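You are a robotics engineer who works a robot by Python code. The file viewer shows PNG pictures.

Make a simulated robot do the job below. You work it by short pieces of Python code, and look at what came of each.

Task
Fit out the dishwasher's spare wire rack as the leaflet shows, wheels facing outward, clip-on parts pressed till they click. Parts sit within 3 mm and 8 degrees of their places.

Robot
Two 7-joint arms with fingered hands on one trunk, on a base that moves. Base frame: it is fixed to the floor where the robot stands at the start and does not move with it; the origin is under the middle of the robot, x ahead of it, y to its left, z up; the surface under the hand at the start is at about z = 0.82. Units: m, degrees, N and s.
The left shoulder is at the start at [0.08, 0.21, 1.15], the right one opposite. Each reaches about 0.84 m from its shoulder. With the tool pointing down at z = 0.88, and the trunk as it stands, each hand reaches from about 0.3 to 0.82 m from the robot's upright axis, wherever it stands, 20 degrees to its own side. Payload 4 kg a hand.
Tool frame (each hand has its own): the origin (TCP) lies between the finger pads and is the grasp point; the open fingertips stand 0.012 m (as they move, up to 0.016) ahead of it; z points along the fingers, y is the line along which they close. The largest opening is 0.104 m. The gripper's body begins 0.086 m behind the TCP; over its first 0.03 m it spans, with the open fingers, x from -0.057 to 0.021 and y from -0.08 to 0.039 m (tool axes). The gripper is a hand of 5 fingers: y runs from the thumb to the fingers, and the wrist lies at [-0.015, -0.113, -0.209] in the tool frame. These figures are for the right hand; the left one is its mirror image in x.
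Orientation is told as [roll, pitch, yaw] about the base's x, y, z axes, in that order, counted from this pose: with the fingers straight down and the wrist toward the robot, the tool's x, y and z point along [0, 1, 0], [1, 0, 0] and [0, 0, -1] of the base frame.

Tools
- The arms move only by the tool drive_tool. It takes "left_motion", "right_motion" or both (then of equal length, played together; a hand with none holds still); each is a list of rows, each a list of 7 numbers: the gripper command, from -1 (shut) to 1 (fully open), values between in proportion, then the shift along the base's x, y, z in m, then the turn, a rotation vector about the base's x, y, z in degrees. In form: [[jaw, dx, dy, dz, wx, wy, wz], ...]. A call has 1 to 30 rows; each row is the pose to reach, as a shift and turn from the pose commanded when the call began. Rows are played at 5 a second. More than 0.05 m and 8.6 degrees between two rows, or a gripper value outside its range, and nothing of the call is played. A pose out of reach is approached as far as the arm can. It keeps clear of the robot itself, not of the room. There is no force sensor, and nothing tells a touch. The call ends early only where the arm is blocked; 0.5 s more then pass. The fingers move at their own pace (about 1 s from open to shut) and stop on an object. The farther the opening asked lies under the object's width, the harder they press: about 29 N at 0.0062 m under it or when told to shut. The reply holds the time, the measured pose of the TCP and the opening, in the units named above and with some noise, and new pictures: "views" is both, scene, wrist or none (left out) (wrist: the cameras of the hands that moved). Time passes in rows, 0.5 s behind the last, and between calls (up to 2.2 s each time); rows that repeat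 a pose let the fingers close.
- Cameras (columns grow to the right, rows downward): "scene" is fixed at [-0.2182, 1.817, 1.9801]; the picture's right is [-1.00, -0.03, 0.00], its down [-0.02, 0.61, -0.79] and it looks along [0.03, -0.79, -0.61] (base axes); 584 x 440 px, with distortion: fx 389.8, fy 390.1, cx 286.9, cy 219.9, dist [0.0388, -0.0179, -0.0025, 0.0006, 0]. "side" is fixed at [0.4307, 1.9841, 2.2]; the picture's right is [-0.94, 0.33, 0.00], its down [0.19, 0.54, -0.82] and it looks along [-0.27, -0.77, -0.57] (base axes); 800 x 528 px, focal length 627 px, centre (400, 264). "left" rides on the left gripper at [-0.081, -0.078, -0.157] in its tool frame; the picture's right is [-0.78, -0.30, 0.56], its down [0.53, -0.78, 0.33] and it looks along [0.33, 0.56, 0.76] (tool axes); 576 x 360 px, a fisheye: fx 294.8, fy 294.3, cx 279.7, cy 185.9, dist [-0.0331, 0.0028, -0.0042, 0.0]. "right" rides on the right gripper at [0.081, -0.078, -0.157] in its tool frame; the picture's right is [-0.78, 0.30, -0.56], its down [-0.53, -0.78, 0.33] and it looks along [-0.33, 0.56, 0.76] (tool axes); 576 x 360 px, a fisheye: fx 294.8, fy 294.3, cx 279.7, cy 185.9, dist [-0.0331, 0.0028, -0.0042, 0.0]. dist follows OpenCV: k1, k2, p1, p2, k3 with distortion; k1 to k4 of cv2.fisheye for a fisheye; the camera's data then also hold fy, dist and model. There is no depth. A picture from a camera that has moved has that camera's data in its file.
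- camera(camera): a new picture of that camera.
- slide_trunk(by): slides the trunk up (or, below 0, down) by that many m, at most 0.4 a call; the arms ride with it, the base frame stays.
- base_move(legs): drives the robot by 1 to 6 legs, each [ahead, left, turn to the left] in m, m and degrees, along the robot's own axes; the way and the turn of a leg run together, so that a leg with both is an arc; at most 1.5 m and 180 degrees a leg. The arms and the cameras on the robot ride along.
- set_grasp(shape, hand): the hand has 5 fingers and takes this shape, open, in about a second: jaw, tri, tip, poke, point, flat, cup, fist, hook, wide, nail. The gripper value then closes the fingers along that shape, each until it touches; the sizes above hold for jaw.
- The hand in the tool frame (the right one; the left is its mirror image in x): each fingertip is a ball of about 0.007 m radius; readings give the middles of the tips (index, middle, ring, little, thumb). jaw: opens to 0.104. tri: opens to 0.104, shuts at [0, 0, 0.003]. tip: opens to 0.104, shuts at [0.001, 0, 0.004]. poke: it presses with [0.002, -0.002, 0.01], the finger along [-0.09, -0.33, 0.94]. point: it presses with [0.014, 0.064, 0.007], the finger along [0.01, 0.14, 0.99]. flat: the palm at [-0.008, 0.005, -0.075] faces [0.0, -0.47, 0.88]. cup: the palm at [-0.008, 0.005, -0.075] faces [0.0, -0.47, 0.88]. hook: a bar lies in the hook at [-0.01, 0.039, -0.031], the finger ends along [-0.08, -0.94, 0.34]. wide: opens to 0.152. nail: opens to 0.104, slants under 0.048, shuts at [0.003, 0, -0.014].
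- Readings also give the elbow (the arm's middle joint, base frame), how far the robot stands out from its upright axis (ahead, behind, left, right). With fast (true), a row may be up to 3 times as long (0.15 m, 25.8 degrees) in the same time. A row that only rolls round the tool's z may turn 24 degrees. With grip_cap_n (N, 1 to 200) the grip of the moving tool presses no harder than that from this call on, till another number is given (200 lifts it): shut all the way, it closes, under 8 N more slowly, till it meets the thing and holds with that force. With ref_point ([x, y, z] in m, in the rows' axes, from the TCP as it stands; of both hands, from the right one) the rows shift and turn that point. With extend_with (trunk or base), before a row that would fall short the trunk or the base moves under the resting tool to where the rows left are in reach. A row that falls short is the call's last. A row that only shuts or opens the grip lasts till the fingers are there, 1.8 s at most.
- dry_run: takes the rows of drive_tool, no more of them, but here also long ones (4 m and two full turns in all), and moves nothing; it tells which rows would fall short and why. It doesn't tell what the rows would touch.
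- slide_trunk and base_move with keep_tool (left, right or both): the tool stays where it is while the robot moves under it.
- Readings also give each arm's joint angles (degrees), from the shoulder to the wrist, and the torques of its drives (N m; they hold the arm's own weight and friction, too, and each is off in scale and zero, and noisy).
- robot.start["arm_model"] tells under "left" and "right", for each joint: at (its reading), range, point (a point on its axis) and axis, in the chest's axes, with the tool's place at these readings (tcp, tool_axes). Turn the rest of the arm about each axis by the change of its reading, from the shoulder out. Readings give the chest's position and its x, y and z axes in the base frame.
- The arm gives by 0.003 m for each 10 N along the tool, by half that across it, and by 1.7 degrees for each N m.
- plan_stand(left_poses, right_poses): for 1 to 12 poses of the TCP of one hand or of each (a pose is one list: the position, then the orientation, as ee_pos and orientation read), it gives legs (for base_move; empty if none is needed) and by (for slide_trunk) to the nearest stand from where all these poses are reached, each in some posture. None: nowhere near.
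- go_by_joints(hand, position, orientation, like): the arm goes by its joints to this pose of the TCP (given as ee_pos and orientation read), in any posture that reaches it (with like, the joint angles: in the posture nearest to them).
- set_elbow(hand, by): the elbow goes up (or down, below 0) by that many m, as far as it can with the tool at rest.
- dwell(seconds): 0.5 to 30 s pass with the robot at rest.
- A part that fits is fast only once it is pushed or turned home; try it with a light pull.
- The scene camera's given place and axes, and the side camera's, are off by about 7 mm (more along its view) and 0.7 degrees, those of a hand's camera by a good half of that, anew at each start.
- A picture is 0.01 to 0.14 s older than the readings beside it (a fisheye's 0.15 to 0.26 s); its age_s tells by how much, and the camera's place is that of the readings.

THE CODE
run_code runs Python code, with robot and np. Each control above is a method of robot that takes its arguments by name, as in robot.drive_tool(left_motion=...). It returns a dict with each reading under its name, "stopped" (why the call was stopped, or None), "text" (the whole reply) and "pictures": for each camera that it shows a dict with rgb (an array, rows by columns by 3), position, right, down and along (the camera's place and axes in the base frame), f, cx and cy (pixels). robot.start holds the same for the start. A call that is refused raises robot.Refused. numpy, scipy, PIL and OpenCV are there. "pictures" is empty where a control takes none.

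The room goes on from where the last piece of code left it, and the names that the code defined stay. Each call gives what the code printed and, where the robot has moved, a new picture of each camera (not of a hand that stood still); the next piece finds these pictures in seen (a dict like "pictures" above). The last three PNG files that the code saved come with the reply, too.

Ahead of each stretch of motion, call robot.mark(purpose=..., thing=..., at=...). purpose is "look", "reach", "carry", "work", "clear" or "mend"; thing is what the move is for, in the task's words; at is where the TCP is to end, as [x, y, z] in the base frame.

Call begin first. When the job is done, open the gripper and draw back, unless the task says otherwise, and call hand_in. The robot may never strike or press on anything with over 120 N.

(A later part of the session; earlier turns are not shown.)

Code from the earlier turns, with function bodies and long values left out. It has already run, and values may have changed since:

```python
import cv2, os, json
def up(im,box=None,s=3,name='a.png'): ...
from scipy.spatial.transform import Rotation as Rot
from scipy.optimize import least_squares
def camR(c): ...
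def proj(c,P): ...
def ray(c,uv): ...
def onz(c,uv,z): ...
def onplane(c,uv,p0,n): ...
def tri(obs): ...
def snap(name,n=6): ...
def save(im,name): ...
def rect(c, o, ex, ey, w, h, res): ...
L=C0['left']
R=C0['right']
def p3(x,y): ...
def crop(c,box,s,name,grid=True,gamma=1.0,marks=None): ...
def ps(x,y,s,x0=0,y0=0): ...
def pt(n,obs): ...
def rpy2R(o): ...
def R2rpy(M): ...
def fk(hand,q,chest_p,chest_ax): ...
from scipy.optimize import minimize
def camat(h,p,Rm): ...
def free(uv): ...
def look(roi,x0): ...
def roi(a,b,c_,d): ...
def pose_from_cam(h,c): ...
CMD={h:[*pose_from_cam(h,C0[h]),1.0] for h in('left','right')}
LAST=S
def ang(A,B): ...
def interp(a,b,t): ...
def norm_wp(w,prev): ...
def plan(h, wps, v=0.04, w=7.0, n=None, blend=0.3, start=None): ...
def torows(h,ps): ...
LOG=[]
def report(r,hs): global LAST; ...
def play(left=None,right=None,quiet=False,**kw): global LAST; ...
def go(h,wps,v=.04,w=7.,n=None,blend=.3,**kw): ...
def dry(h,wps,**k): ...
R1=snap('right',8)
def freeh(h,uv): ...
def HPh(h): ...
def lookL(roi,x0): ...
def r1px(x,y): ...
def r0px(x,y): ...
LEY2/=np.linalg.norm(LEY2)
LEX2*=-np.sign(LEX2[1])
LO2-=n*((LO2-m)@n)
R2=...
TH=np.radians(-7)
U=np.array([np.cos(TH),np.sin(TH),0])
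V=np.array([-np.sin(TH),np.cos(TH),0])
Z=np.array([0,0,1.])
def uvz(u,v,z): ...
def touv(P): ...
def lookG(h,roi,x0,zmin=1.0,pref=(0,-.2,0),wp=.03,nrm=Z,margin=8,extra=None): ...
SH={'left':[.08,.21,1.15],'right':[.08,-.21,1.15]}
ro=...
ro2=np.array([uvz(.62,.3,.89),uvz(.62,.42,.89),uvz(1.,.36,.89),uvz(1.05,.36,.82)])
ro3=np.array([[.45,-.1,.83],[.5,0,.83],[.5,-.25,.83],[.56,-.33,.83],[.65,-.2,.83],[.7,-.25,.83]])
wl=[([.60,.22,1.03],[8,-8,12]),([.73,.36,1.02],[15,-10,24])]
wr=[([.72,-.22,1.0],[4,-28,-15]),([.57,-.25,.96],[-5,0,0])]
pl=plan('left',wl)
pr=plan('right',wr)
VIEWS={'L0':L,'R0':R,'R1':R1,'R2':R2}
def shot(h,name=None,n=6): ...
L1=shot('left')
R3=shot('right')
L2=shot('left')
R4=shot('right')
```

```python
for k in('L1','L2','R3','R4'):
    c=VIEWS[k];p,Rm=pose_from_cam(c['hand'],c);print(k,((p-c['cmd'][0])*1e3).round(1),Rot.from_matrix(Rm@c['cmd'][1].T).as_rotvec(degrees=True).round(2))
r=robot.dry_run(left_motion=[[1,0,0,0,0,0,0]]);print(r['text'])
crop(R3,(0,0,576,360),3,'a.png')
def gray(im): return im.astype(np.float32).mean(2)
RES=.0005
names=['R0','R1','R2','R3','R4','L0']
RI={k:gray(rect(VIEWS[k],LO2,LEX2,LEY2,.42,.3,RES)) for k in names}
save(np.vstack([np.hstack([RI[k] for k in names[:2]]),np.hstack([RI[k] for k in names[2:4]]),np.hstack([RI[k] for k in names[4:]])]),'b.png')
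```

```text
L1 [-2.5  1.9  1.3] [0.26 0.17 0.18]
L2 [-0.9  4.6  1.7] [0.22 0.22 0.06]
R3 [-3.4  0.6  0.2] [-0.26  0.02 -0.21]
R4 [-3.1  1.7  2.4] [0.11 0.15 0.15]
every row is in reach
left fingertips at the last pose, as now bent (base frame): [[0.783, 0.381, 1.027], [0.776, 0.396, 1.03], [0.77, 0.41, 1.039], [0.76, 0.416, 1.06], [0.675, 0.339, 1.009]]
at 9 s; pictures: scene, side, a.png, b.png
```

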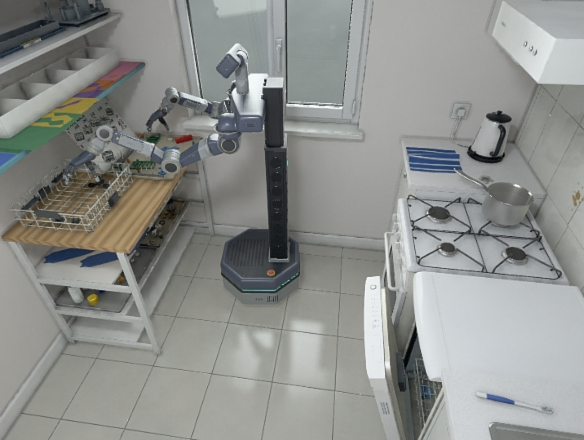

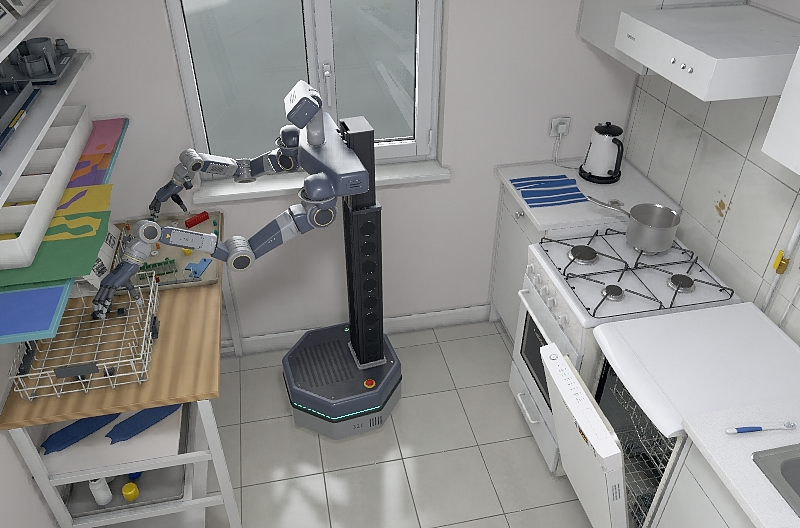

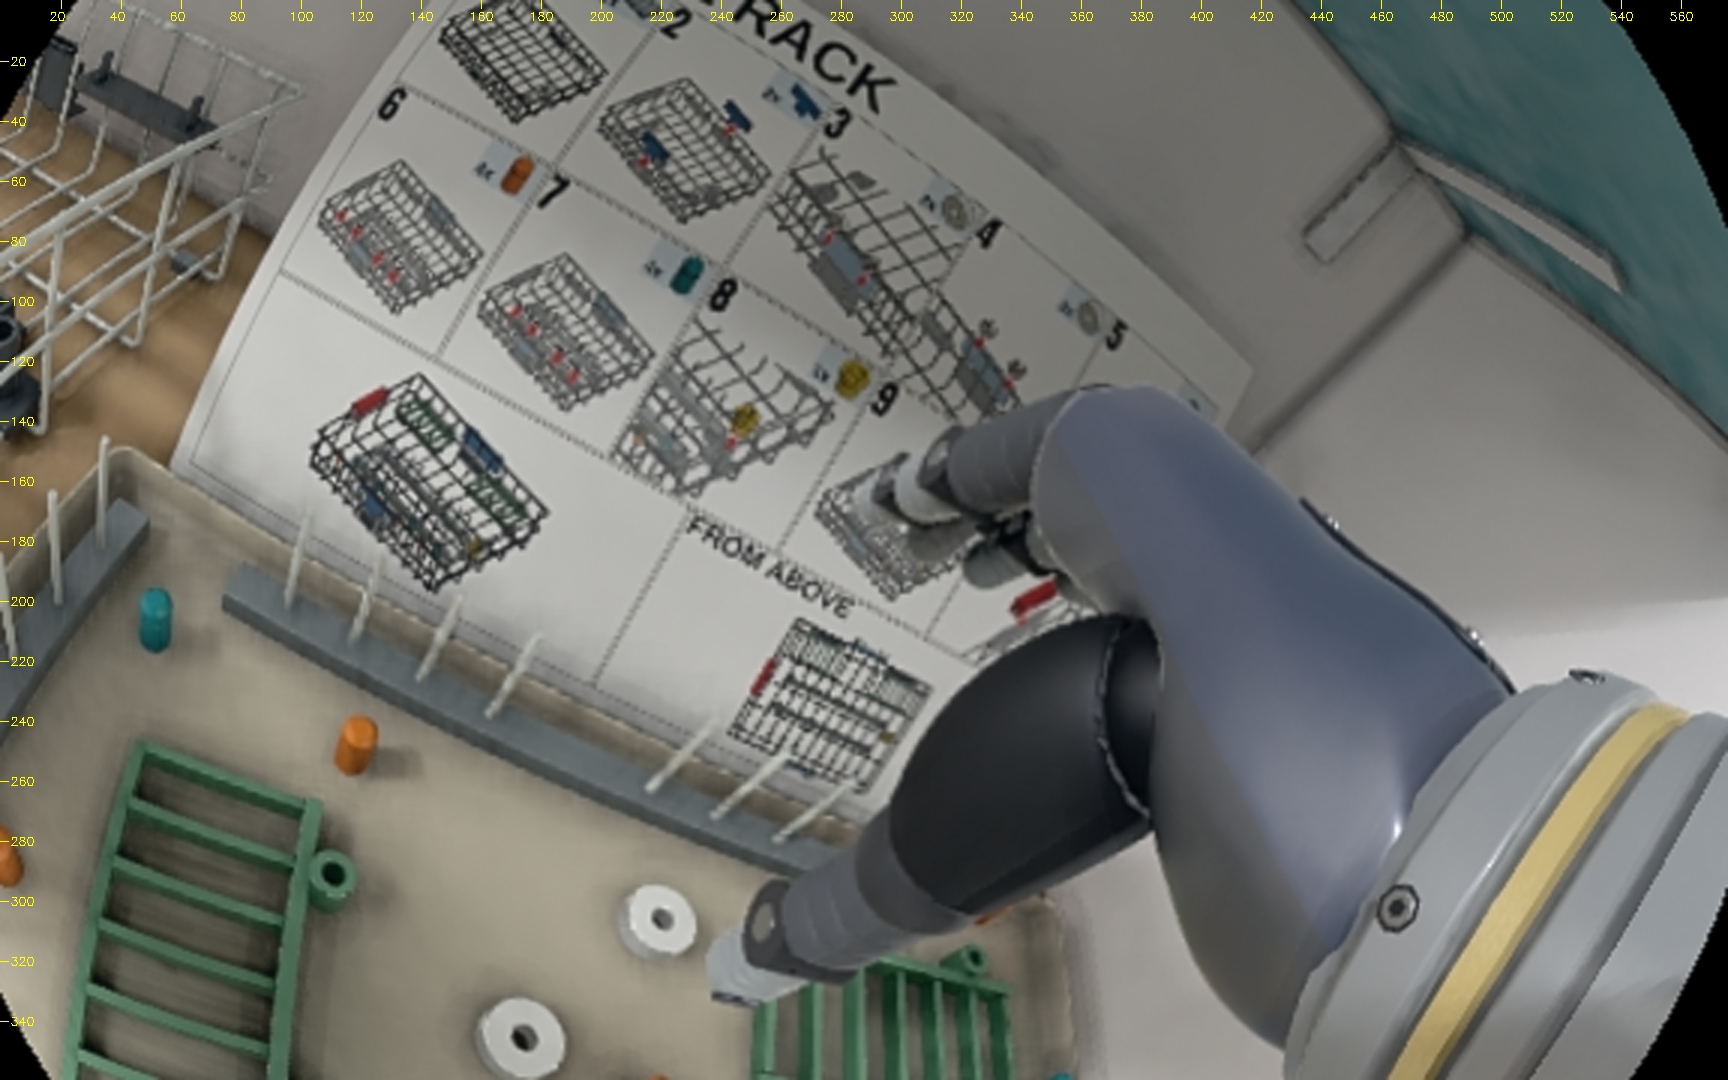

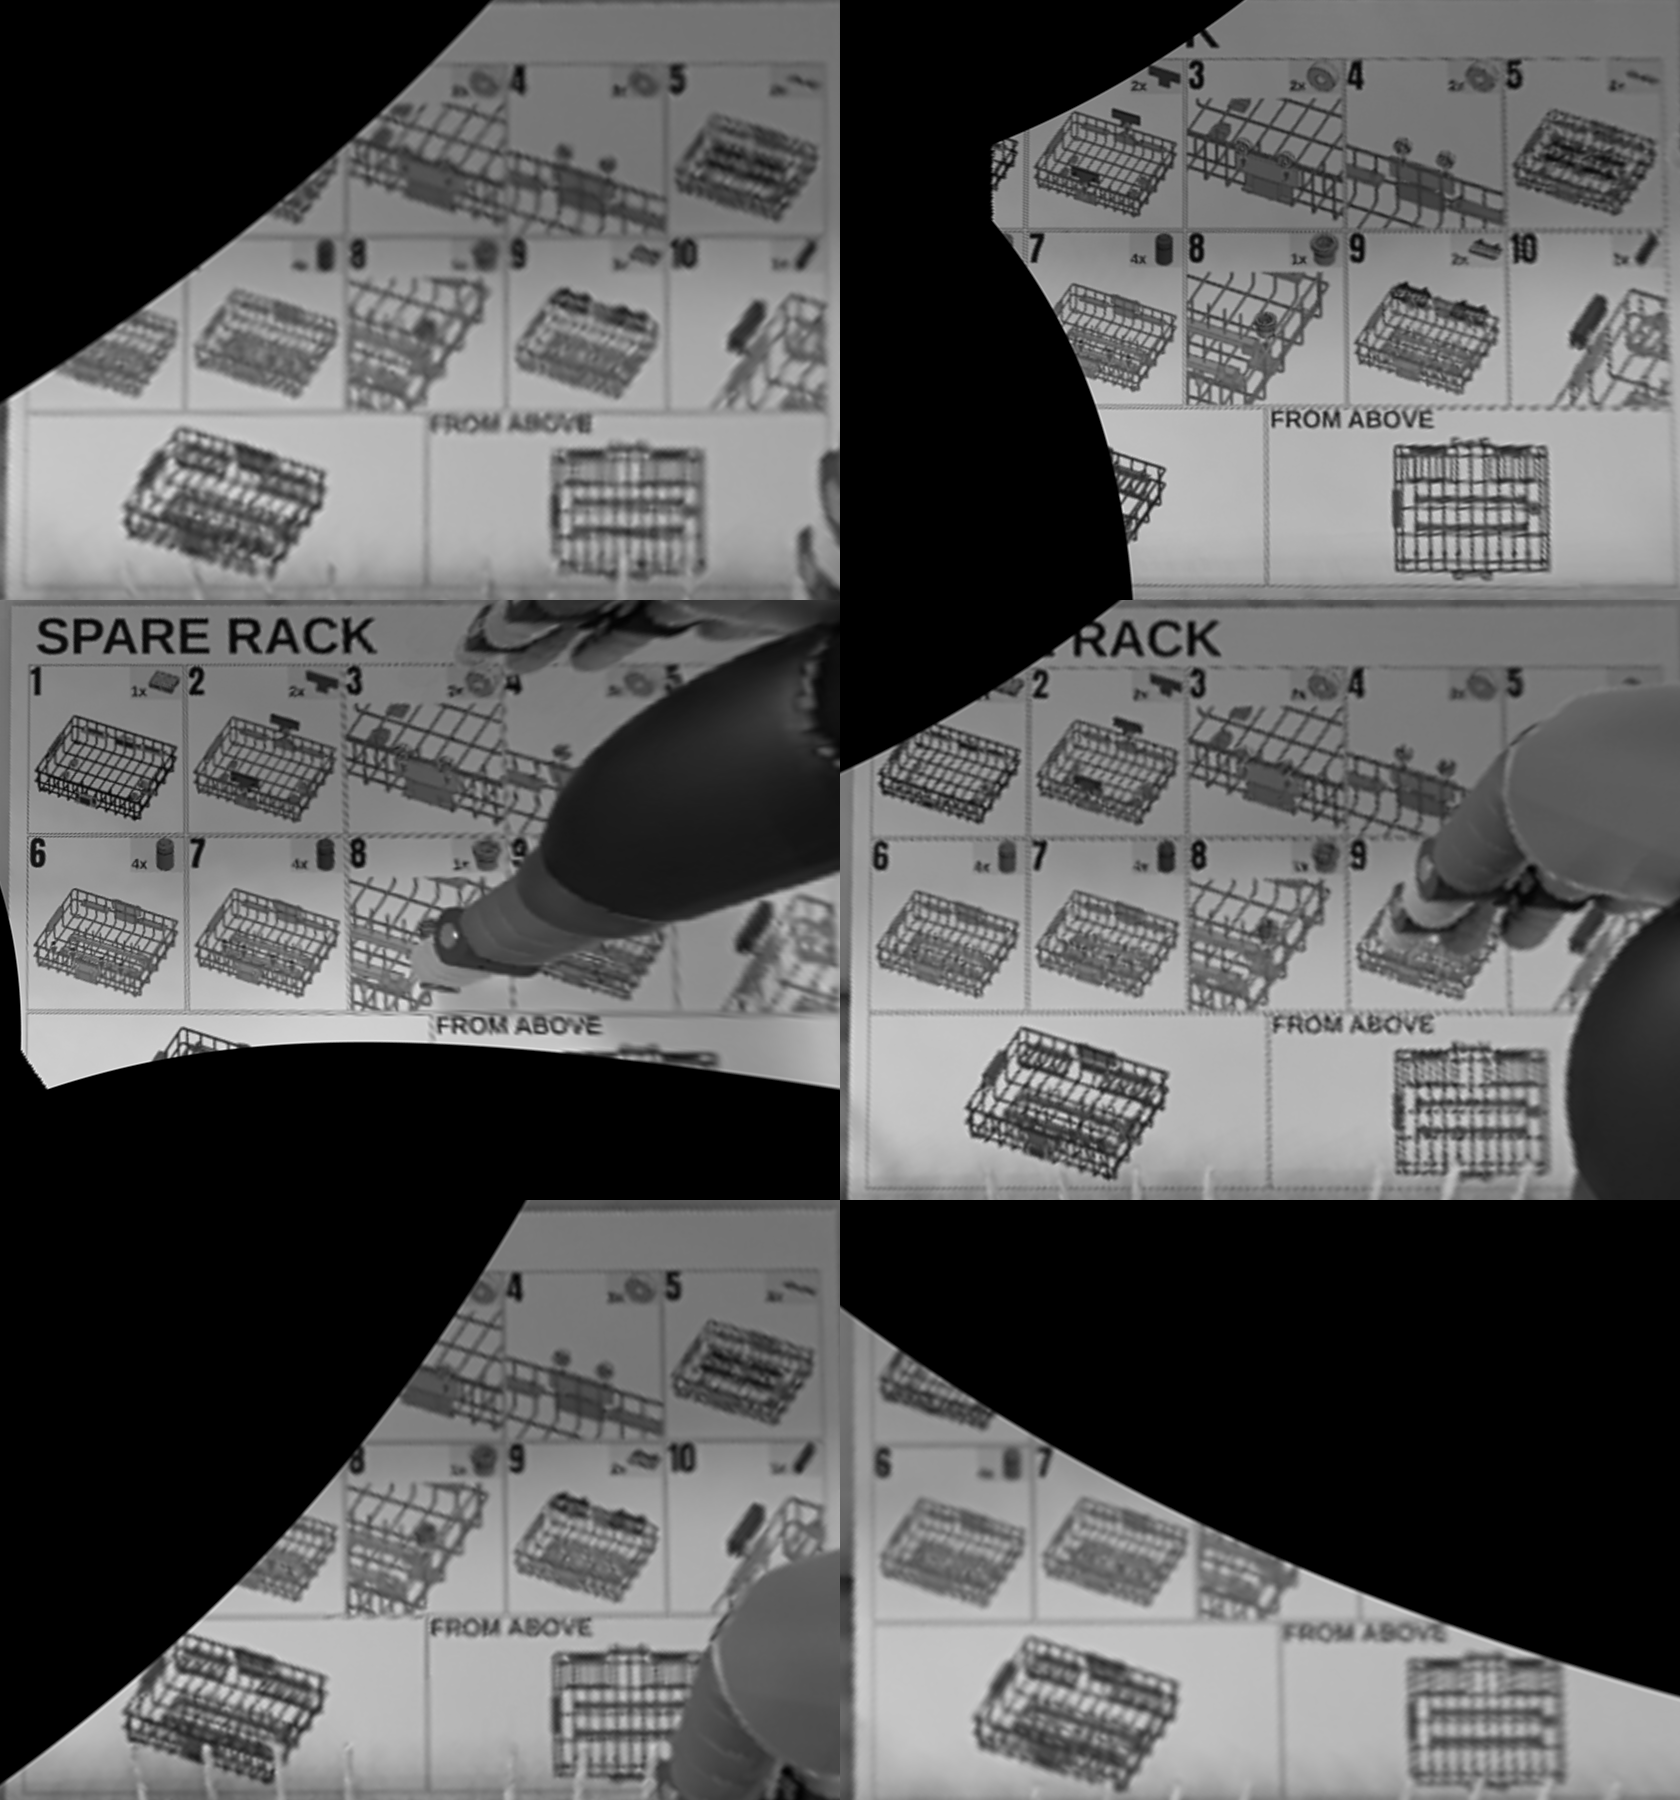

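```python
OBS=[]  # (view, id, uv, sigma)
def valid(k):
    i,j=np.meshgrid(np.arange(0,.42,RES),np.arange(0,.3,RES));P=LO2+i[...,None]*LEX2+j[...,None]*LEY2
    uv=proj(VIEWS[k],P);ok=(freeh(VIEWS[k]['hand'],uv)>4)&(uv[...,1]>2)&(uv[...,0]>2)&(uv[...,0]<573)&(uv[...,1]<357)&(RI[k]>15)
    return ok
VA={k:valid(k) for k in names}
BL_={k:cv2.GaussianBlur(RI[k],(0,0),2.0)-cv2.GaussianBlur(RI[k],(0,0),10.0) for k in names}
hw=28;cnt=0
for y in range(80,540,45):
  for x in range(60,820,50):
    ref=next((k for k in('R3','R1','R2') if VA[k][y-hw:y+hw,x-hw:x+hw].all()),None)
    if ref is None:continue
    T=BL_[ref][y-hw:y+hw,x-hw:x+hw]
    gx,gy=np.gradient(T);ev=np.linalg.eigvalsh([[(gx*gx).mean(),(gx*gy).mean()],[(gx*gy).mean(),(gy*gy).mean()]])
    if ev[0]<.4:continue
    ob=[(ref,x,y)]
    for k in names:
        if k==ref:continue
        sr=22;x0,y0=max(x-hw-sr,0),max(y-hw-sr,0)
        M=cv2.matchTemplate(BL_[k][y0:y+hw+sr,x0:x+hw+sr],T,cv2.TM_CCOEFF_NORMED);j,i=np.unravel_index(M.argmax(),M.shape)
        if M.max()<.85 or not(0<j<M.shape[0]-1 and 0<i<M.shape[1]-1):continue
        X,Y=x0+i+hw,y0+j+hw
        if not VA[k][Y-hw:Y+hw,X-hw:X+hw].all():continue
        dx=(M[j,i-1]-M[j,i+1])/(2*(M[j,i-1]-2*M[j,i]+M[j,i+1]));dy=(M[j-1,i]-M[j+1,i])/(2*(M[j-1,i]-2*M[j,i]+M[j+1,i]))
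        ob.append((k,X+dx,Y+dy))
    if len(ob)>=3:
        cnt+=1
        for k,X,Y in ob: OBS.append((k,f'lf{x}_{y}',proj(VIEWS[k],LO2+LEX2*X*RES+LEY2*Y*RES),.25))
print(cnt,len(OBS),{k:sum(o[0]==k for o in OBS) for k in names})
MAN={
'w1':dict(L0=(1512,361),R0=(522,452),R4=(614,494),R3=(524,1038)),
'w2':dict(L0=(1501,244),R0=(641,428),R4=(768,464),R3=(662,918)),
'w3':dict(L0=(1670,751),R0=(245,718),R4=(217,926)),
'yel':dict(L0=(1619,572),R0=(353,588),R4=(376,722)),
'ringA1':dict(L0=(1478,492),R0=(380,440),R4=(405,473)),
'ringA2':dict(L0=(1375,378),R0=(453,333),R4=(516,312),R3=(335,874)),
'cAc1':dict(L0=(1578,843),R0=(147,658),R4=(54,824)),
'cAc2':dict(L0=(1577,754),R0=(208,624),R4=(144,768)),
'cAt1':dict(L0=(1502,681),R0=(239,524),R4=(184,606)),
'cAt2':dict(L0=(1424,688),R0=(213,458),R4=(142,495)),
'cBc1':dict(L0=(1669,367),R0=(598,618),R4=(720,741)),
'cBc2':dict(R0=(402,704),R4=(450,885)),
'cBc3':dict(R0=(437,776),R4=(511,989)),
'post':dict(L0=(918,420),R0=(336,24),L1=(1348,224),R3=(4,329)),
}
for n_,d in MAN.items():
    for k,xy in d.items(): OBS.append((k,n_,np.array(p3(*xy)),.5))
crop(VIEWS['L0'],(190,40,370,280),6,'a.png');crop(L1,(215,0,400,270),6,'b.png');crop(L1,(370,0,576,250),6,'c.png')
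```

```text
110 399 {'R0': 91, 'R1': 79, 'R2': 45, 'R3': 82, 'R4': 62, 'L0': 40}
at 9 s; pictures: a.png, b.png, c.png
```

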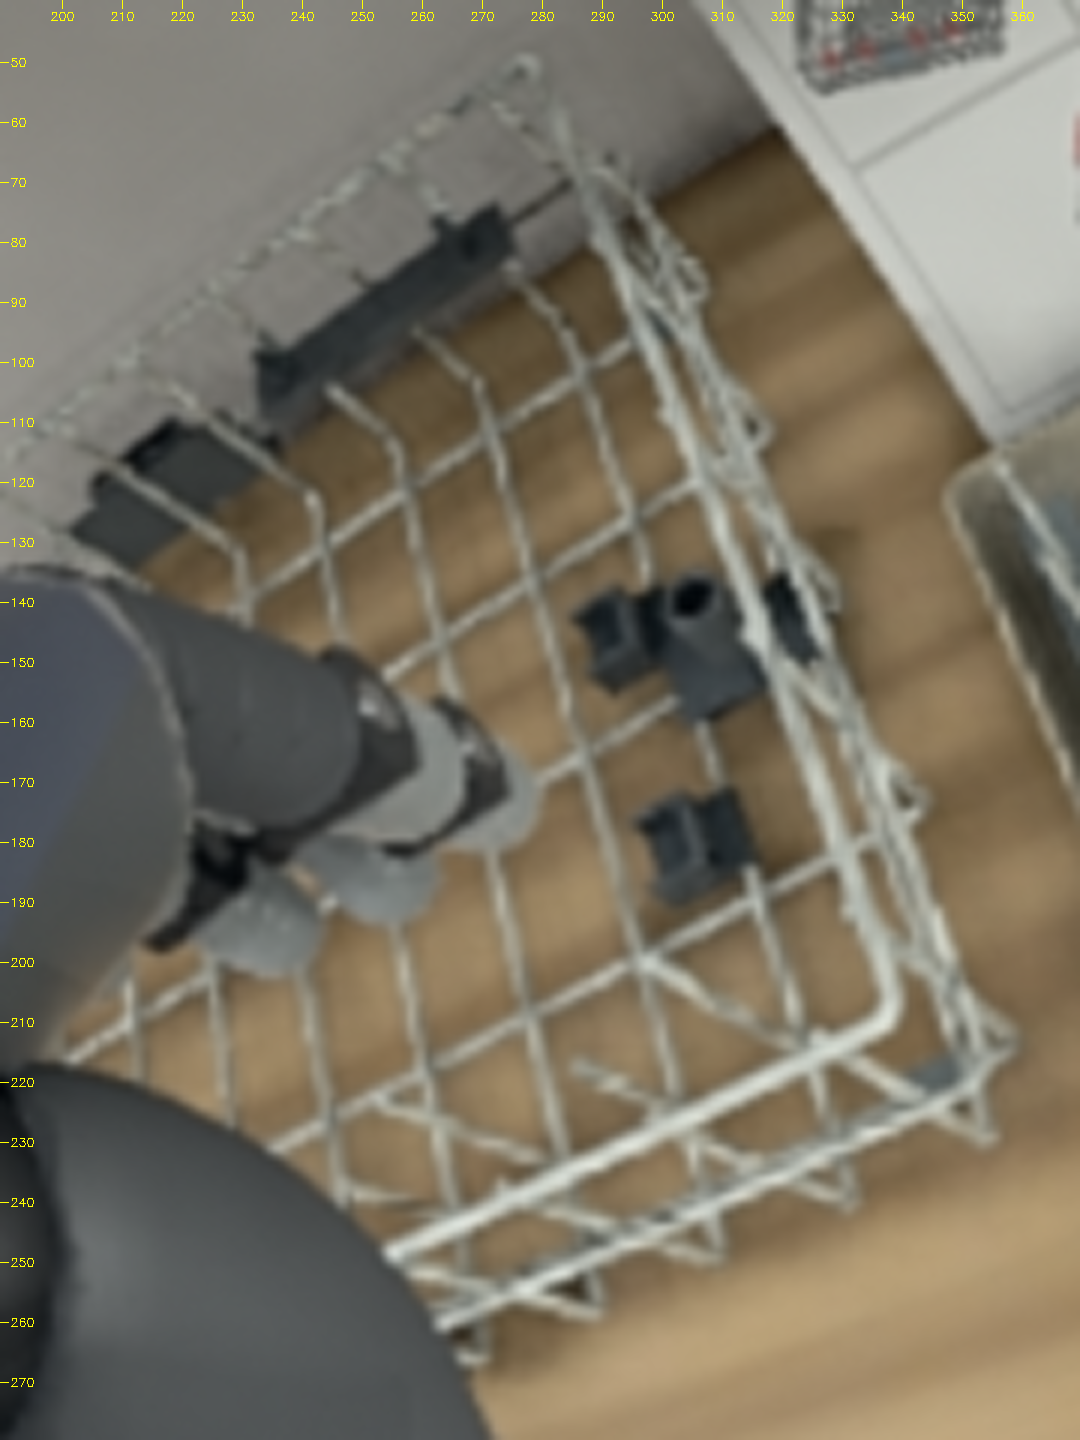

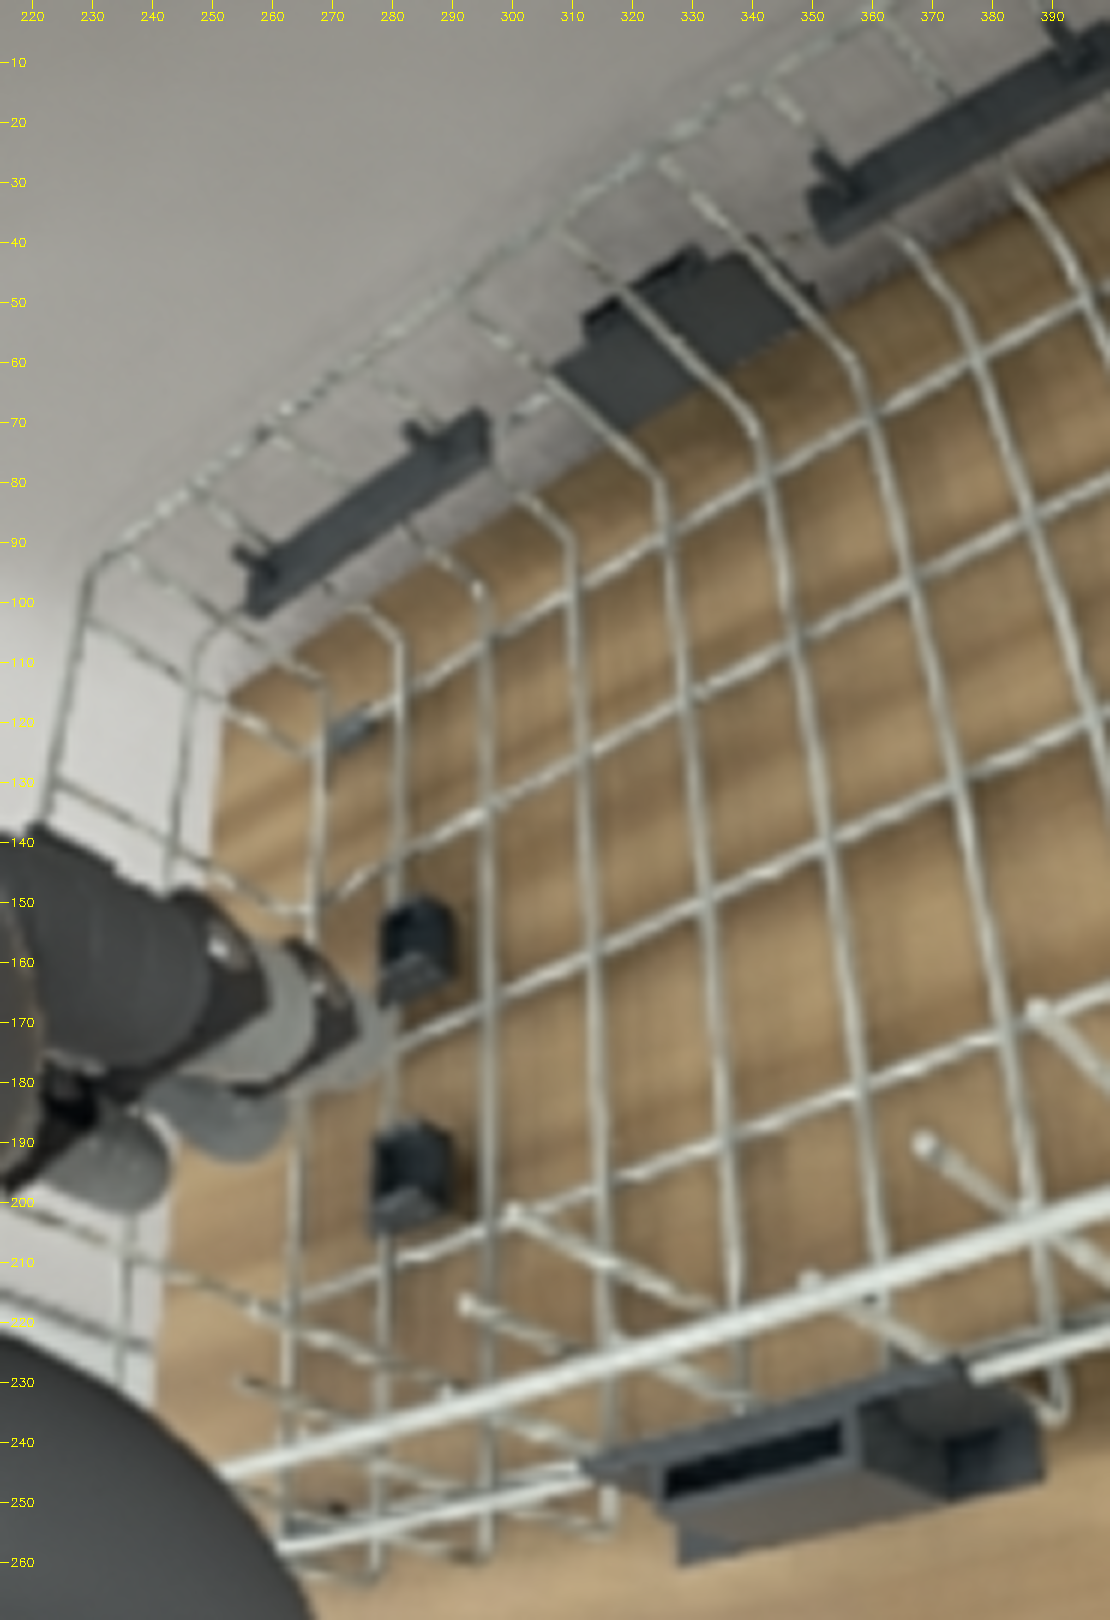

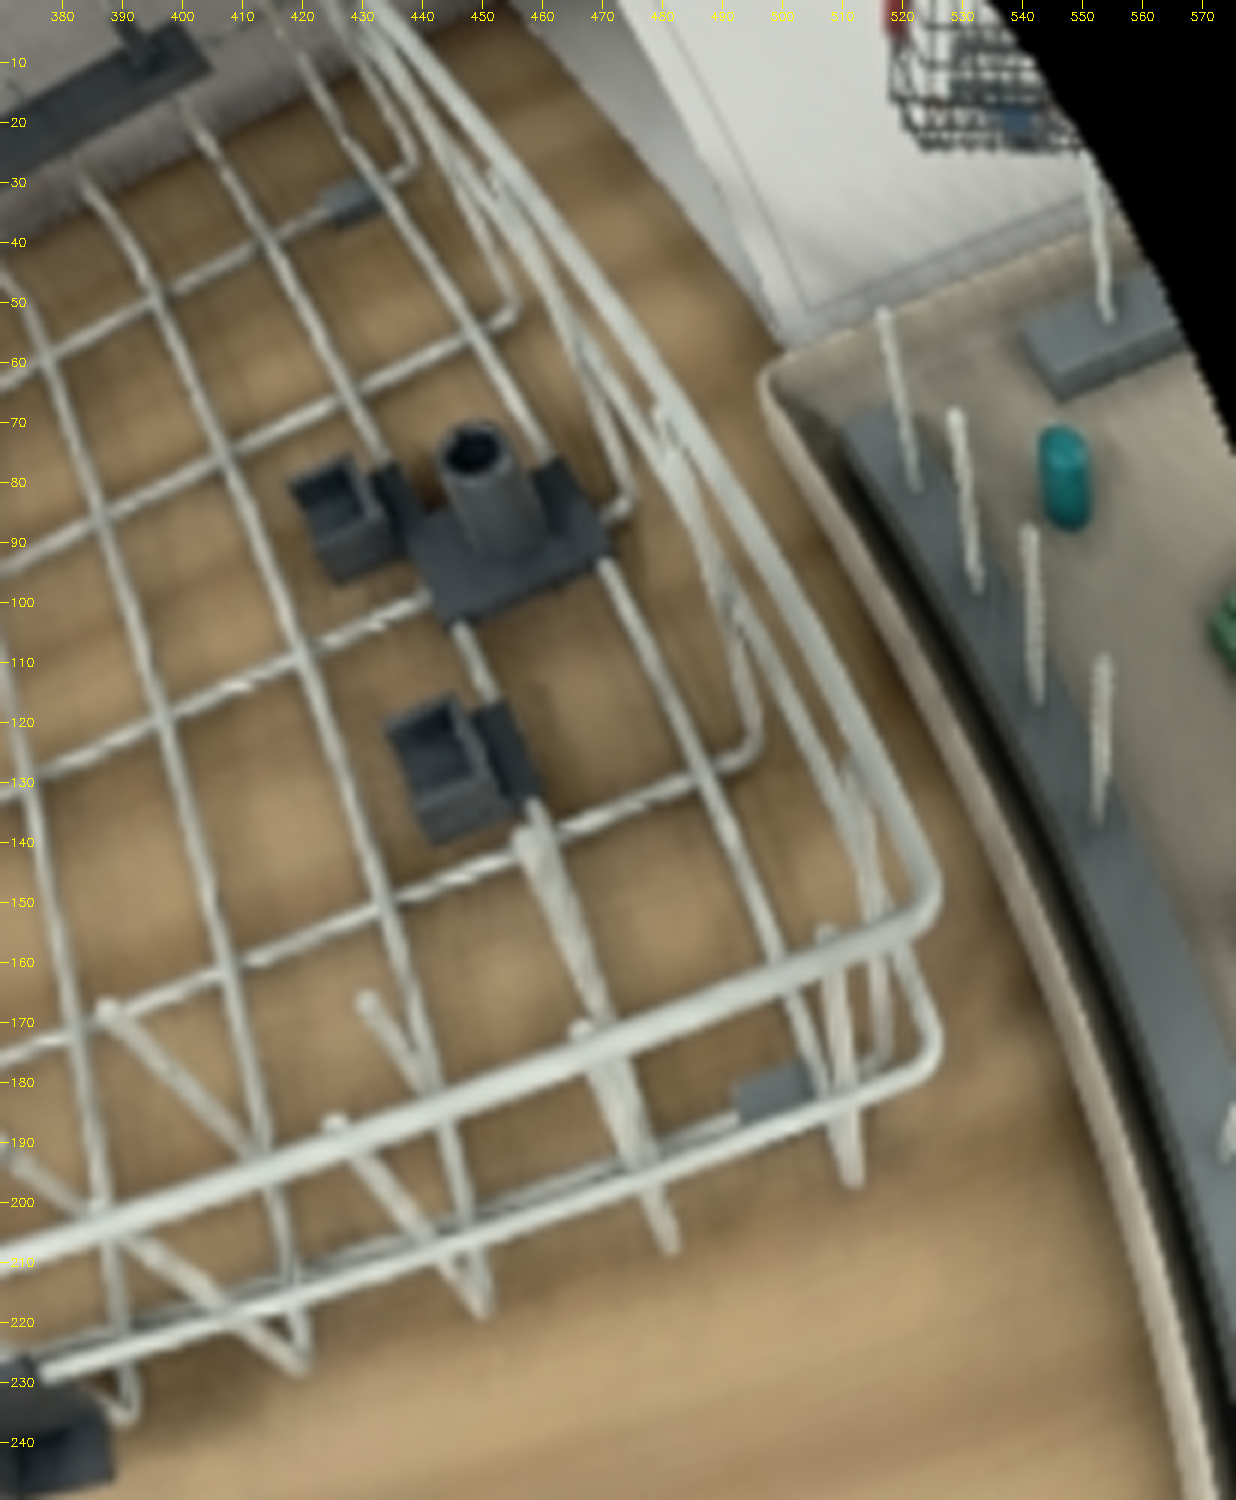

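```python
GR=[]
def addg(k,s,off,L_):
    for i,j,x,y in L_: GR.append((k,i,j,np.array(ps(x,y,s,*off))))
addg('L1',6,(370,0),[(0,3,470,335),(0,1,700,775),(1,4,266,240),(1,3,351,395),(2,4,157,300),(2,3,226,455),(2,2,302,658),(2,1,385,907),(3,4,47,362),(3,3,101,520),(3,2,162,718),(3,1,230,970)])
addg('L1',6,(215,0),[(4,4,873,420),(4,3,910,582),(4,2,958,778),(4,1,1005,1028),(5,4,766,477),(5,3,795,642),(5,2,827,843),(5,1,861,1090),(7,4,573,592),(7,3,584,757),(7,2,594,955),(7,1,600,1190),(9,4,402,697),(9,3,396,860),(9,1,385,1268),(10,1,293,1305)])
addg('L2',3,(0,0),[(9,4,1124,288),(7,4,1252,238),(5,4,1395,183),(2,4,1613,111),(10,3,1057,427),(7,3,1267,361),(4,3,1509,289),(2,3,1674,244),(10,2,1049,560),(6,2,1361,498),(3,2,1641,437),(10,1,1035,711),(7,1,1271,695),(5,1,1466,676),(3,1,1670,650),(9,0,1087,877),(7,0,1256,888),(5,0,1457,895),(3,0,1669,886)])
addg('L0',6,(190,40),[(1,4,581,375),(2,4,490,430),(3,4,408,490),(4,4,324,548),(5,4,244,605),(1,3,632,520),(2,3,533,580),(3,3,440,640),(2,2,583,757),(1,1,755,903),(3,1,527,1020),(4,1,425,1075),(5,1,330,1123)])
CAL={'left':np.zeros(6),'right':np.zeros(6),'side':np.zeros(6),'scene':np.zeros(6)}
def cc(c,cal=None,dv=None):
    if isinstance(c,str):c=VIEWS[c]
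    x=(cal or CAL)[c['hand']];A=camR(c);A=Rot.from_matrix(A).as_matrix();o=dict(c)
    if dv is not None:x=x+dv
    o['position']=c['position']+x[:3]@A
    o['right'],o['down'],o['along']=Rot.from_rotvec(x[3:]).as_matrix()@A
    return o
def rk(rp,a,b,z):
    c_,s_=np.cos(rp[3]),np.sin(rp[3]);a,b,z=np.broadcast_arrays(a,b,z)
    return np.stack([rp[0]+c_*a-s_*b,rp[1]+s_*a+c_*b,rp[2]+z],-1)
def BA(extra=None,x0=None,vs=(.0003,.0005),verbose=True):
    global CAL,PTS,RP,DV
    ids=sorted({o[1] for o in OBS});ix={n:i for i,n in enumerate(ids)}
    vn=sorted({o[0] for o in OBS}|{g[0] for g in GR}|set(EXV));vi={n:i for i,n in enumerate(vn)}
    byv={k:(np.array([ix[o[1]] for o in OBS if o[0]==k],int),np.array([o[2] for o in OBS if o[0]==k]).reshape(-1,2),np.array([o[3] for o in OBS if o[0]==k])) for k in vn}
    gv={k:(np.array([g[1] for g in GR if g[0]==k]),np.array([g[2] for g in GR if g[0]==k]),np.array([g[3] for g in GR if g[0]==k])) for k in vn}
    def f(x,ret=False):
        cal={'left':x[:6],'right':x[6:12],'side':CAL['side'],'scene':CAL['scene']};rp=x[12:12+len(RP)];dv=x[12+len(RP):].reshape(-1,6)
        cs={k:cc(k,cal,dv[vi[k]]) for k in vn}
        A=np.zeros((len(ids),3,3));b=np.zeros((len(ids),3))
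        for k in vn:
            i,uv,sg=byv[k]
            if len(i)==0:continue
            d=ray(cs[k],uv);M=(np.eye(3)-d[:,:,None]*d[:,None,:])/(sg**2)[:,None,None];A[i]+=M;b[i]+=M@cs[k]['position']
        P=np.linalg.solve(A,b[...,None])[...,0]
        res=[];info={}
        for k in vn:
            i,uv,sg=byv[k]
            if len(i): e=proj(cs[k],P[i])-uv;res.append((e/sg[:,None]).ravel());info[k]=round(float(np.sqrt((e**2).mean())),2)
            gi,gj,guv=gv[k]
            if len(gi): e=proj(cs[k],rk(rp,(gj-2)*rp[5],(gi-5)*rp[4],0))-guv;res.append(e.ravel()/.7);info[k+'g']=round(float(np.sqrt((e**2).mean())),2)
        if extra: res+=extra(cs,rp,info)
        res+=[x[:12]/np.tile([.004]*3+[.008]*3,2),(dv/np.array([vs[0]]*3+[vs[1]]*3)).ravel()]
        if ret:return P,info,dv
        return np.concatenate(res)
    x=np.r_[CAL['left'],CAL['right'],RP,np.zeros(6*len(vn))]
    r=least_squares(f,x,loss='soft_l1',f_scale=1.5,x_scale=.001,max_nfev=40)
    P,info,dv=f(r.x,True);PTS=dict(zip(ids,P));CAL['left']=r.x[:6];CAL['right']=r.x[6:12];RP=r.x[12:12+len(RP)];DV=dict(zip(vn,dv))
    sd=np.sqrt(np.diag(np.linalg.pinv(r.jac.T@r.jac)))
    if verbose:
        for h,o in(('left',0),('right',6)): print(h,(CAL[h][:3]*1e3).round(2),np.degrees(CAL[h][3:]).round(2),'sd',(sd[o:o+3]*1e3).round(2),np.degrees(sd[o+3:o+6]).round(2))
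        print('rack',RP.round(4),np.degrees(RP[3]),(sd[12:12+len(RP)]*1e3).round(2));print(info)
        print({k:(np.r_[v[:3]*1e3,np.degrees(v[3:])]).round(2).tolist() for k,v in DV.items()})
EXV=[];RP=np.array([.84,.26,.835,TH,.036,.07])
BA()
for n_ in MAN: print(n_,PTS[n_].round(4))
```

```text
left [-4.27 -1.2   3.96] [-0.1   0.21 -0.08] sd [1.8  1.45 0.72] [0.1  0.1  0.09]
right [-2.05  2.18 -1.82] [-0.23 -0.09 -0.01] sd [0.96 1.44 1.22] [0.06 0.1  0.08]
rack [ 0.8419  0.272   0.8248 -0.1101  0.0408  0.0753] -6.3062142689215515 [1.88 1.28 2.28 1.74 0.18 0.38]
{'L0': 0.19, 'L0g': 0.33, 'L1': 0.07, 'L1g': 0.33, 'L2g': 0.58, 'R0': 0.14, 'R1': 0.06, 'R2': 0.09, 'R3': 0.14, 'R4': 0.15}
{'L0': [0.07, 0.1, -0.01, 0.01, -0.0, -0.0], 'L1': [-0.16, -0.34, -0.08, -0.03, 0.01, 0.0], 'L2': [0.06, 0.18, 0.11, 0.02, -0.0, -0.0], 'R0': [-0.17, 0.24, 0.2, 0.1, 0.01, 0.01], 'R1': [-0.18, 2.15, 0.69, 0.03, 0.0, 0.03], 'R2': [-0.1, -0.23, -0.2, -0.02, 0.02, 0.01], 'R3': [0.08, -0.22, -1.09, -0.01, 0.0, -0.0], 'R4': [0.48, -0.28, 0.03, -0.04, -0.04, -0.17]}
w1 [ 0.6561 -0.204   0.8359]
w2 [ 0.7134 -0.2535  0.836 ]
w3 [ 0.4564 -0.1565  0.8361]
yel [ 0.5356 -0.1716  0.853 ]
ringA1 [ 0.6105 -0.1381  0.8436]
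ringA2 [ 0.6902 -0.1332  0.8429]
cAc1 [ 0.4513 -0.0973  0.8301]
cAc2 [ 0.4844 -0.1154  0.8292]
cAt1 [ 0.5342 -0.1002  0.8298]
cAt2 [ 0.5537 -0.0661  0.8291]
cBc1 [ 0.5998 -0.2853  0.8309]
cBc2 [ 0.5063 -0.2186  0.8275]
cBc3 [ 0.4837 -0.2494  0.8328]
post [0.8227 0.086  0.863 ]
at 9 s; pictures: none, as the robot has not moved
```

```python
for h,k in(('right','R4'),('left','L2')):
    c=snap(h,6);o=VIEWS[k]
    print(k,((c['position']-o['position'])*1e3).round(2),Rot.from_matrix(camR(c).T@camR(o)).as_rotvec(degrees=True).round(3),[p['age_s'] for p in c['all']])
    a,b=gray(o['rgb']),gray(c['rgb'])
    for bx in ([(20,40,200,160),(100,200,230,340),(220,0,450,120)] if h=='right' else [(350,40,500,160),(350,200,520,340)]):
        w=cv2.createHanningWindow((bx[2]-bx[0],bx[3]-bx[1]),cv2.CV_32F)
        print(np.round(cv2.phaseCorrelate(a[bx[1]:bx[3],bx[0]:bx[2]].copy(),b[bx[1]:bx[3],bx[0]:bx[2]].copy(),w)[0],2))
    p,Rm=pose_from_cam(h,c);print('vs cmd',((p-CMD[h][0])*1e3).round(1))
    globals()['new_'+h]=c
print(robot.camera(camera='right').keys())
print(LOG[-1])
```

```text
R4 [0. 0. 0.] [-0. -0.  0.] [0.21, 0.21, 0.21, 0.21, 0.21, 0.21]
[ 0.   -0.02]
[ 0.49 -0.02]
[ 0. -0.]
vs cmd [-3.1  1.7  2.4]
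L2 [0. 0. 0.] [-0.  0.  0.] [0.245, 0.245, 0.245, 0.245, 0.245, 0.245]
[-0.03 -0.  ]
[0.01 0.01]
vs cmd [-0.9  4.6  1.7]
dict_keys(['stopped', 'text', 'taken', 'pictures'])
time_s: 9.5
left_ee_pos: [0.7283, 0.3638, 1.022]
left_orientation: [15.0, -9.9, 24.0]
left_grip_width: 0.1036
left_shape: jaw
left_fingertips: [[-0.0058, 0.0584, 0.0025], [0.0108, 0.0592, 0.0036], [0.0278, 0.0599, 0.0], [0.0427, 0.0567, -0.019], [0.0004, -0.0591, 0.001]]
left_joint angles: [3.0, 72.6, 7.9, 47.6, -31.7, -76.0, 7.0]
left_joint torques: [-1.12, 16.21, -0.55, 5.05, -0.46, 0.81, -0.11]
left_elbow: [0.3605, 0.2228, 1.0416]
right_ee_pos: [0.5668, -0.2487, 0.9611]
right_orientation: [-4.7, 0.2, 0.3]
right_grip_width: 0.1038
right_shape: jaw
right_fingertips: [[0.0065, 0.0574, 0.0031], [-0.0109, 0.0588, 0.0043], [-0.0279, 0.0584, -0.0005], [-0.0434, 0.057, -0.0184], [-0.0006, -0.0587, 0.0017]]
right_joint angles: [45.8, 65.8, -60.1, 95.9, 41.0, -90.5, 28.5]
right_joint torques: [-0.17, 11.9, 4.11, 2.53, -0.56, 0.41, -0.15]
right_elbow: [0.2555, -0.4126, 1.0195]
left joints allow a turn about the tool's z of: [60.0, -50.0]
right joints allow a turn about the tool's z of: [140.0, -130.0]
trunk travel left (down, up): [-0.525, 0.315]
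robot x, y, heading: [0.0012, -0.003, -0.1]
stands out: [0.795, 0.27, 0.427, 0.493]
chest position: [0.0035, -0.0002, 1.1505]
chest axes: [[1.0, 0.0, -0.0034], [0.0, 1.0, 0.0004], [0.0034, -0.0004, 1.0]]
at 9 s; pictures: none, as the robot has not moved
```

```python
r=robot.dwell(seconds=.5);report(r,['left','right']);print(r['chest position'],r['chest axes'])
for h,k in(('right','R4'),('left','L2')):
    c=shot(h,n=8);o=VIEWS[k]
    print(k,((c['position']-o['position'])*1e3).round(2),Rot.from_matrix(camR(c).T@camR(o)).as_rotvec(degrees=True).round(3))
    a,b=gray(o['rgb']),gray(c['rgb'])
    for bx in ([(20,40,200,160),(100,200,230,340),(220,0,450,120)] if h=='right' else [(350,40,500,160),(350,200,520,340)]):
        A=a[bx[1]:bx[3],bx[0]:bx[2]].copy();B=b[bx[1]:bx[3],bx[0]:bx[2]].copy()
        print(cv2.findTransformECC(A,B,np.eye(2,3,dtype=np.float32),cv2.MOTION_TRANSLATION)[1][:,2].round(2))
    p,Rm=pose_from_cam(h,c);print('vs cmd',((p-CMD[h][0])*1e3).round(1))
```

```text
left t 10.0 pos [0.7289, 0.3625, 1.0217] [15.1, -10.0, 24.0] err mm [-1.1  2.5  1.7] deg [0.1 0.  0. ] w 0.1036 q [3.0, 72.5, 7.8, 47.6, -31.7, -75.8, 7.1]
right t 10.0 pos [0.5669, -0.2487, 0.961] [-4.7, 0.2, 0.2] err mm [-3.1  1.3  1. ] deg [0.3 0.2 0.2] w 0.1038 q [45.8, 65.8, -60.1, 95.9, 41.0, -90.5, 28.5]
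[0.0035, -0.0002, 1.1505] [[1.0, 0.0, -0.0034], [0.0, 1.0, 0.0003], [0.0034, -0.0003, 1.0]]
shot R5
R4 [0.4 0.1 0. ] [ 0.029  0.028 -0.045]
[ 1.11 -1.5 ]
[ 0.04 -1.51]
[ 1.69 -0.6 ]
vs cmd [-2.9  1.8  2.3]
shot L3
L2 [-1.5 -1.7 -1.4] [-0.003 -0.195 -0.083]
[2.2  1.03]
[1.96 1.47]
vs cmd [-1.8  2.8  0.4]
at 10 s; pictures: scene, side
```

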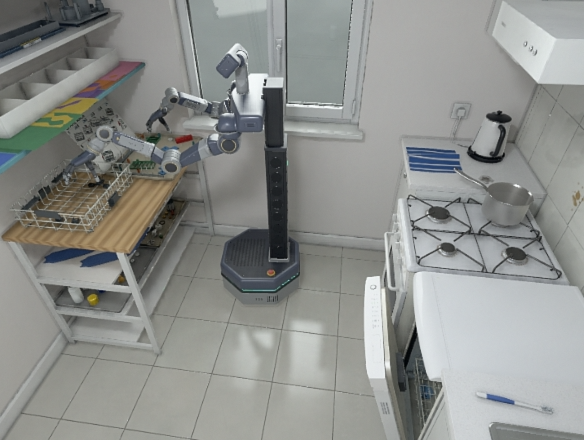

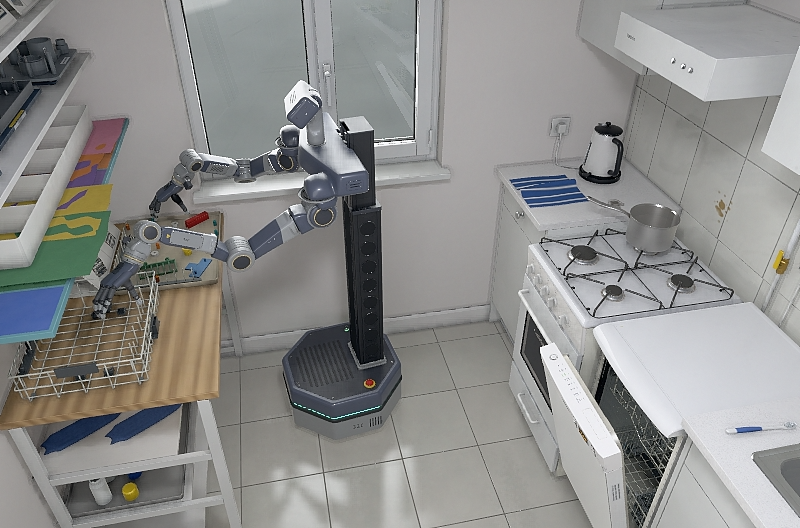

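```python
def transfer(k0,k1,uv):
    a=np.clip(gray(VIEWS[k0]['rgb']),0,255);b=gray(VIEWS[k1]['rgb']);b=np.clip(b*a.mean()/b.mean(),0,255)
    p,st,er=cv2.calcOpticalFlowPyrLK(a.astype(np.uint8),b.astype(np.uint8),np.array(uv,np.float32).reshape(-1,1,2),None,winSize=(17,17),maxLevel=1)
    return p.reshape(-1,2).astype(float)
o4=[o for o in OBS if o[0]=='R4'];p=transfer('R4','R5',[o[2] for o in o4])
OBS=[o for o in OBS if o[0]!='R4']+[('R5',o[1],q,o[3]) for o,q in zip(o4,p)]
g2=[g for g in GR if g[0]=='L2'];p=transfer('L2','L3',[g[3] for g in g2])
GR=[g for g in GR if g[0]!='L2']+[('L3',g[1],g[2],q) for g,q in zip(g2,p)]
LOOSE={'R1','R2','R3','L1'}
import inspect
def vsig(k): return np.array([.0015]*3+[.003]*3) if k in LOOSE else np.array([.0004]*3+[.0008]*3)
# wire model; rp: x,y,z,yaw,pitch_i,pitch_j,dz_long,half_a,half_b,z_top,z_mid
def wires(rp):
    W=[];pi,pj,dz,ha,hb,zt,zm=rp[4:11]
    for i in range(11):
        b=(i-5)*pi;W.append(('x',[-ha+.015,b,0],[ha-.015,b,0]))
        for s in(-1,1):W.append(('xv',[s*(ha-rp[11]),b,.012],[s*(ha-rp[11]),b,zt-.008]))
    for j in range(5):
        a=(j-2)*pj;W.append(('l',[a,-hb+.015,dz],[a,hb-.015,dz]))
        for s in(-1,1):W.append(('lv',[a,s*(hb-rp[12]),.012],[a,s*(hb-rp[12]),zt-.008]))
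    for z,nm in((zt,'top'),(zm,'mid')):
        for s in(-1,1):
            W.append((nm,[s*ha,-hb+.012,z],[s*ha,hb-.012,z]));W.append((nm,[-ha+.012,s*hb,z],[ha-.012,s*hb,z]))
    return W
RP=np.r_[RP[:6],-.003,.178,.222,.10,.048,.004,.004]
def wire_pts(rp,step=None,ns=None):
    W=wires(rp);A=np.array([w[1] for w in W],float);B=np.array([w[2] for w in W],float)
    return rk(rp,*A.T),rk(rp,*B.T),[w[0] for w in W]
def overlay(k,box=(0,0,576,360),s=3,name='a.png',more=[],c=None,rack=True,**kw):
    A,B,_=wire_pts(RP);t=np.linspace(0,1,25)[:,None]
    c=c or cc(k,dv=DV.get(k))
    return crop(c,box,s,name,marks=([a+(b-a)*t for a,b in zip(A,B)] if rack else [])+list(more),**kw)
overlay('L1',(200,0,576,300),4,'a.png');overlay('L3',(250,0,576,360),4,'b.png',c=cc('L3'))
```

```text
at 10 s; pictures: a.png, b.png
```

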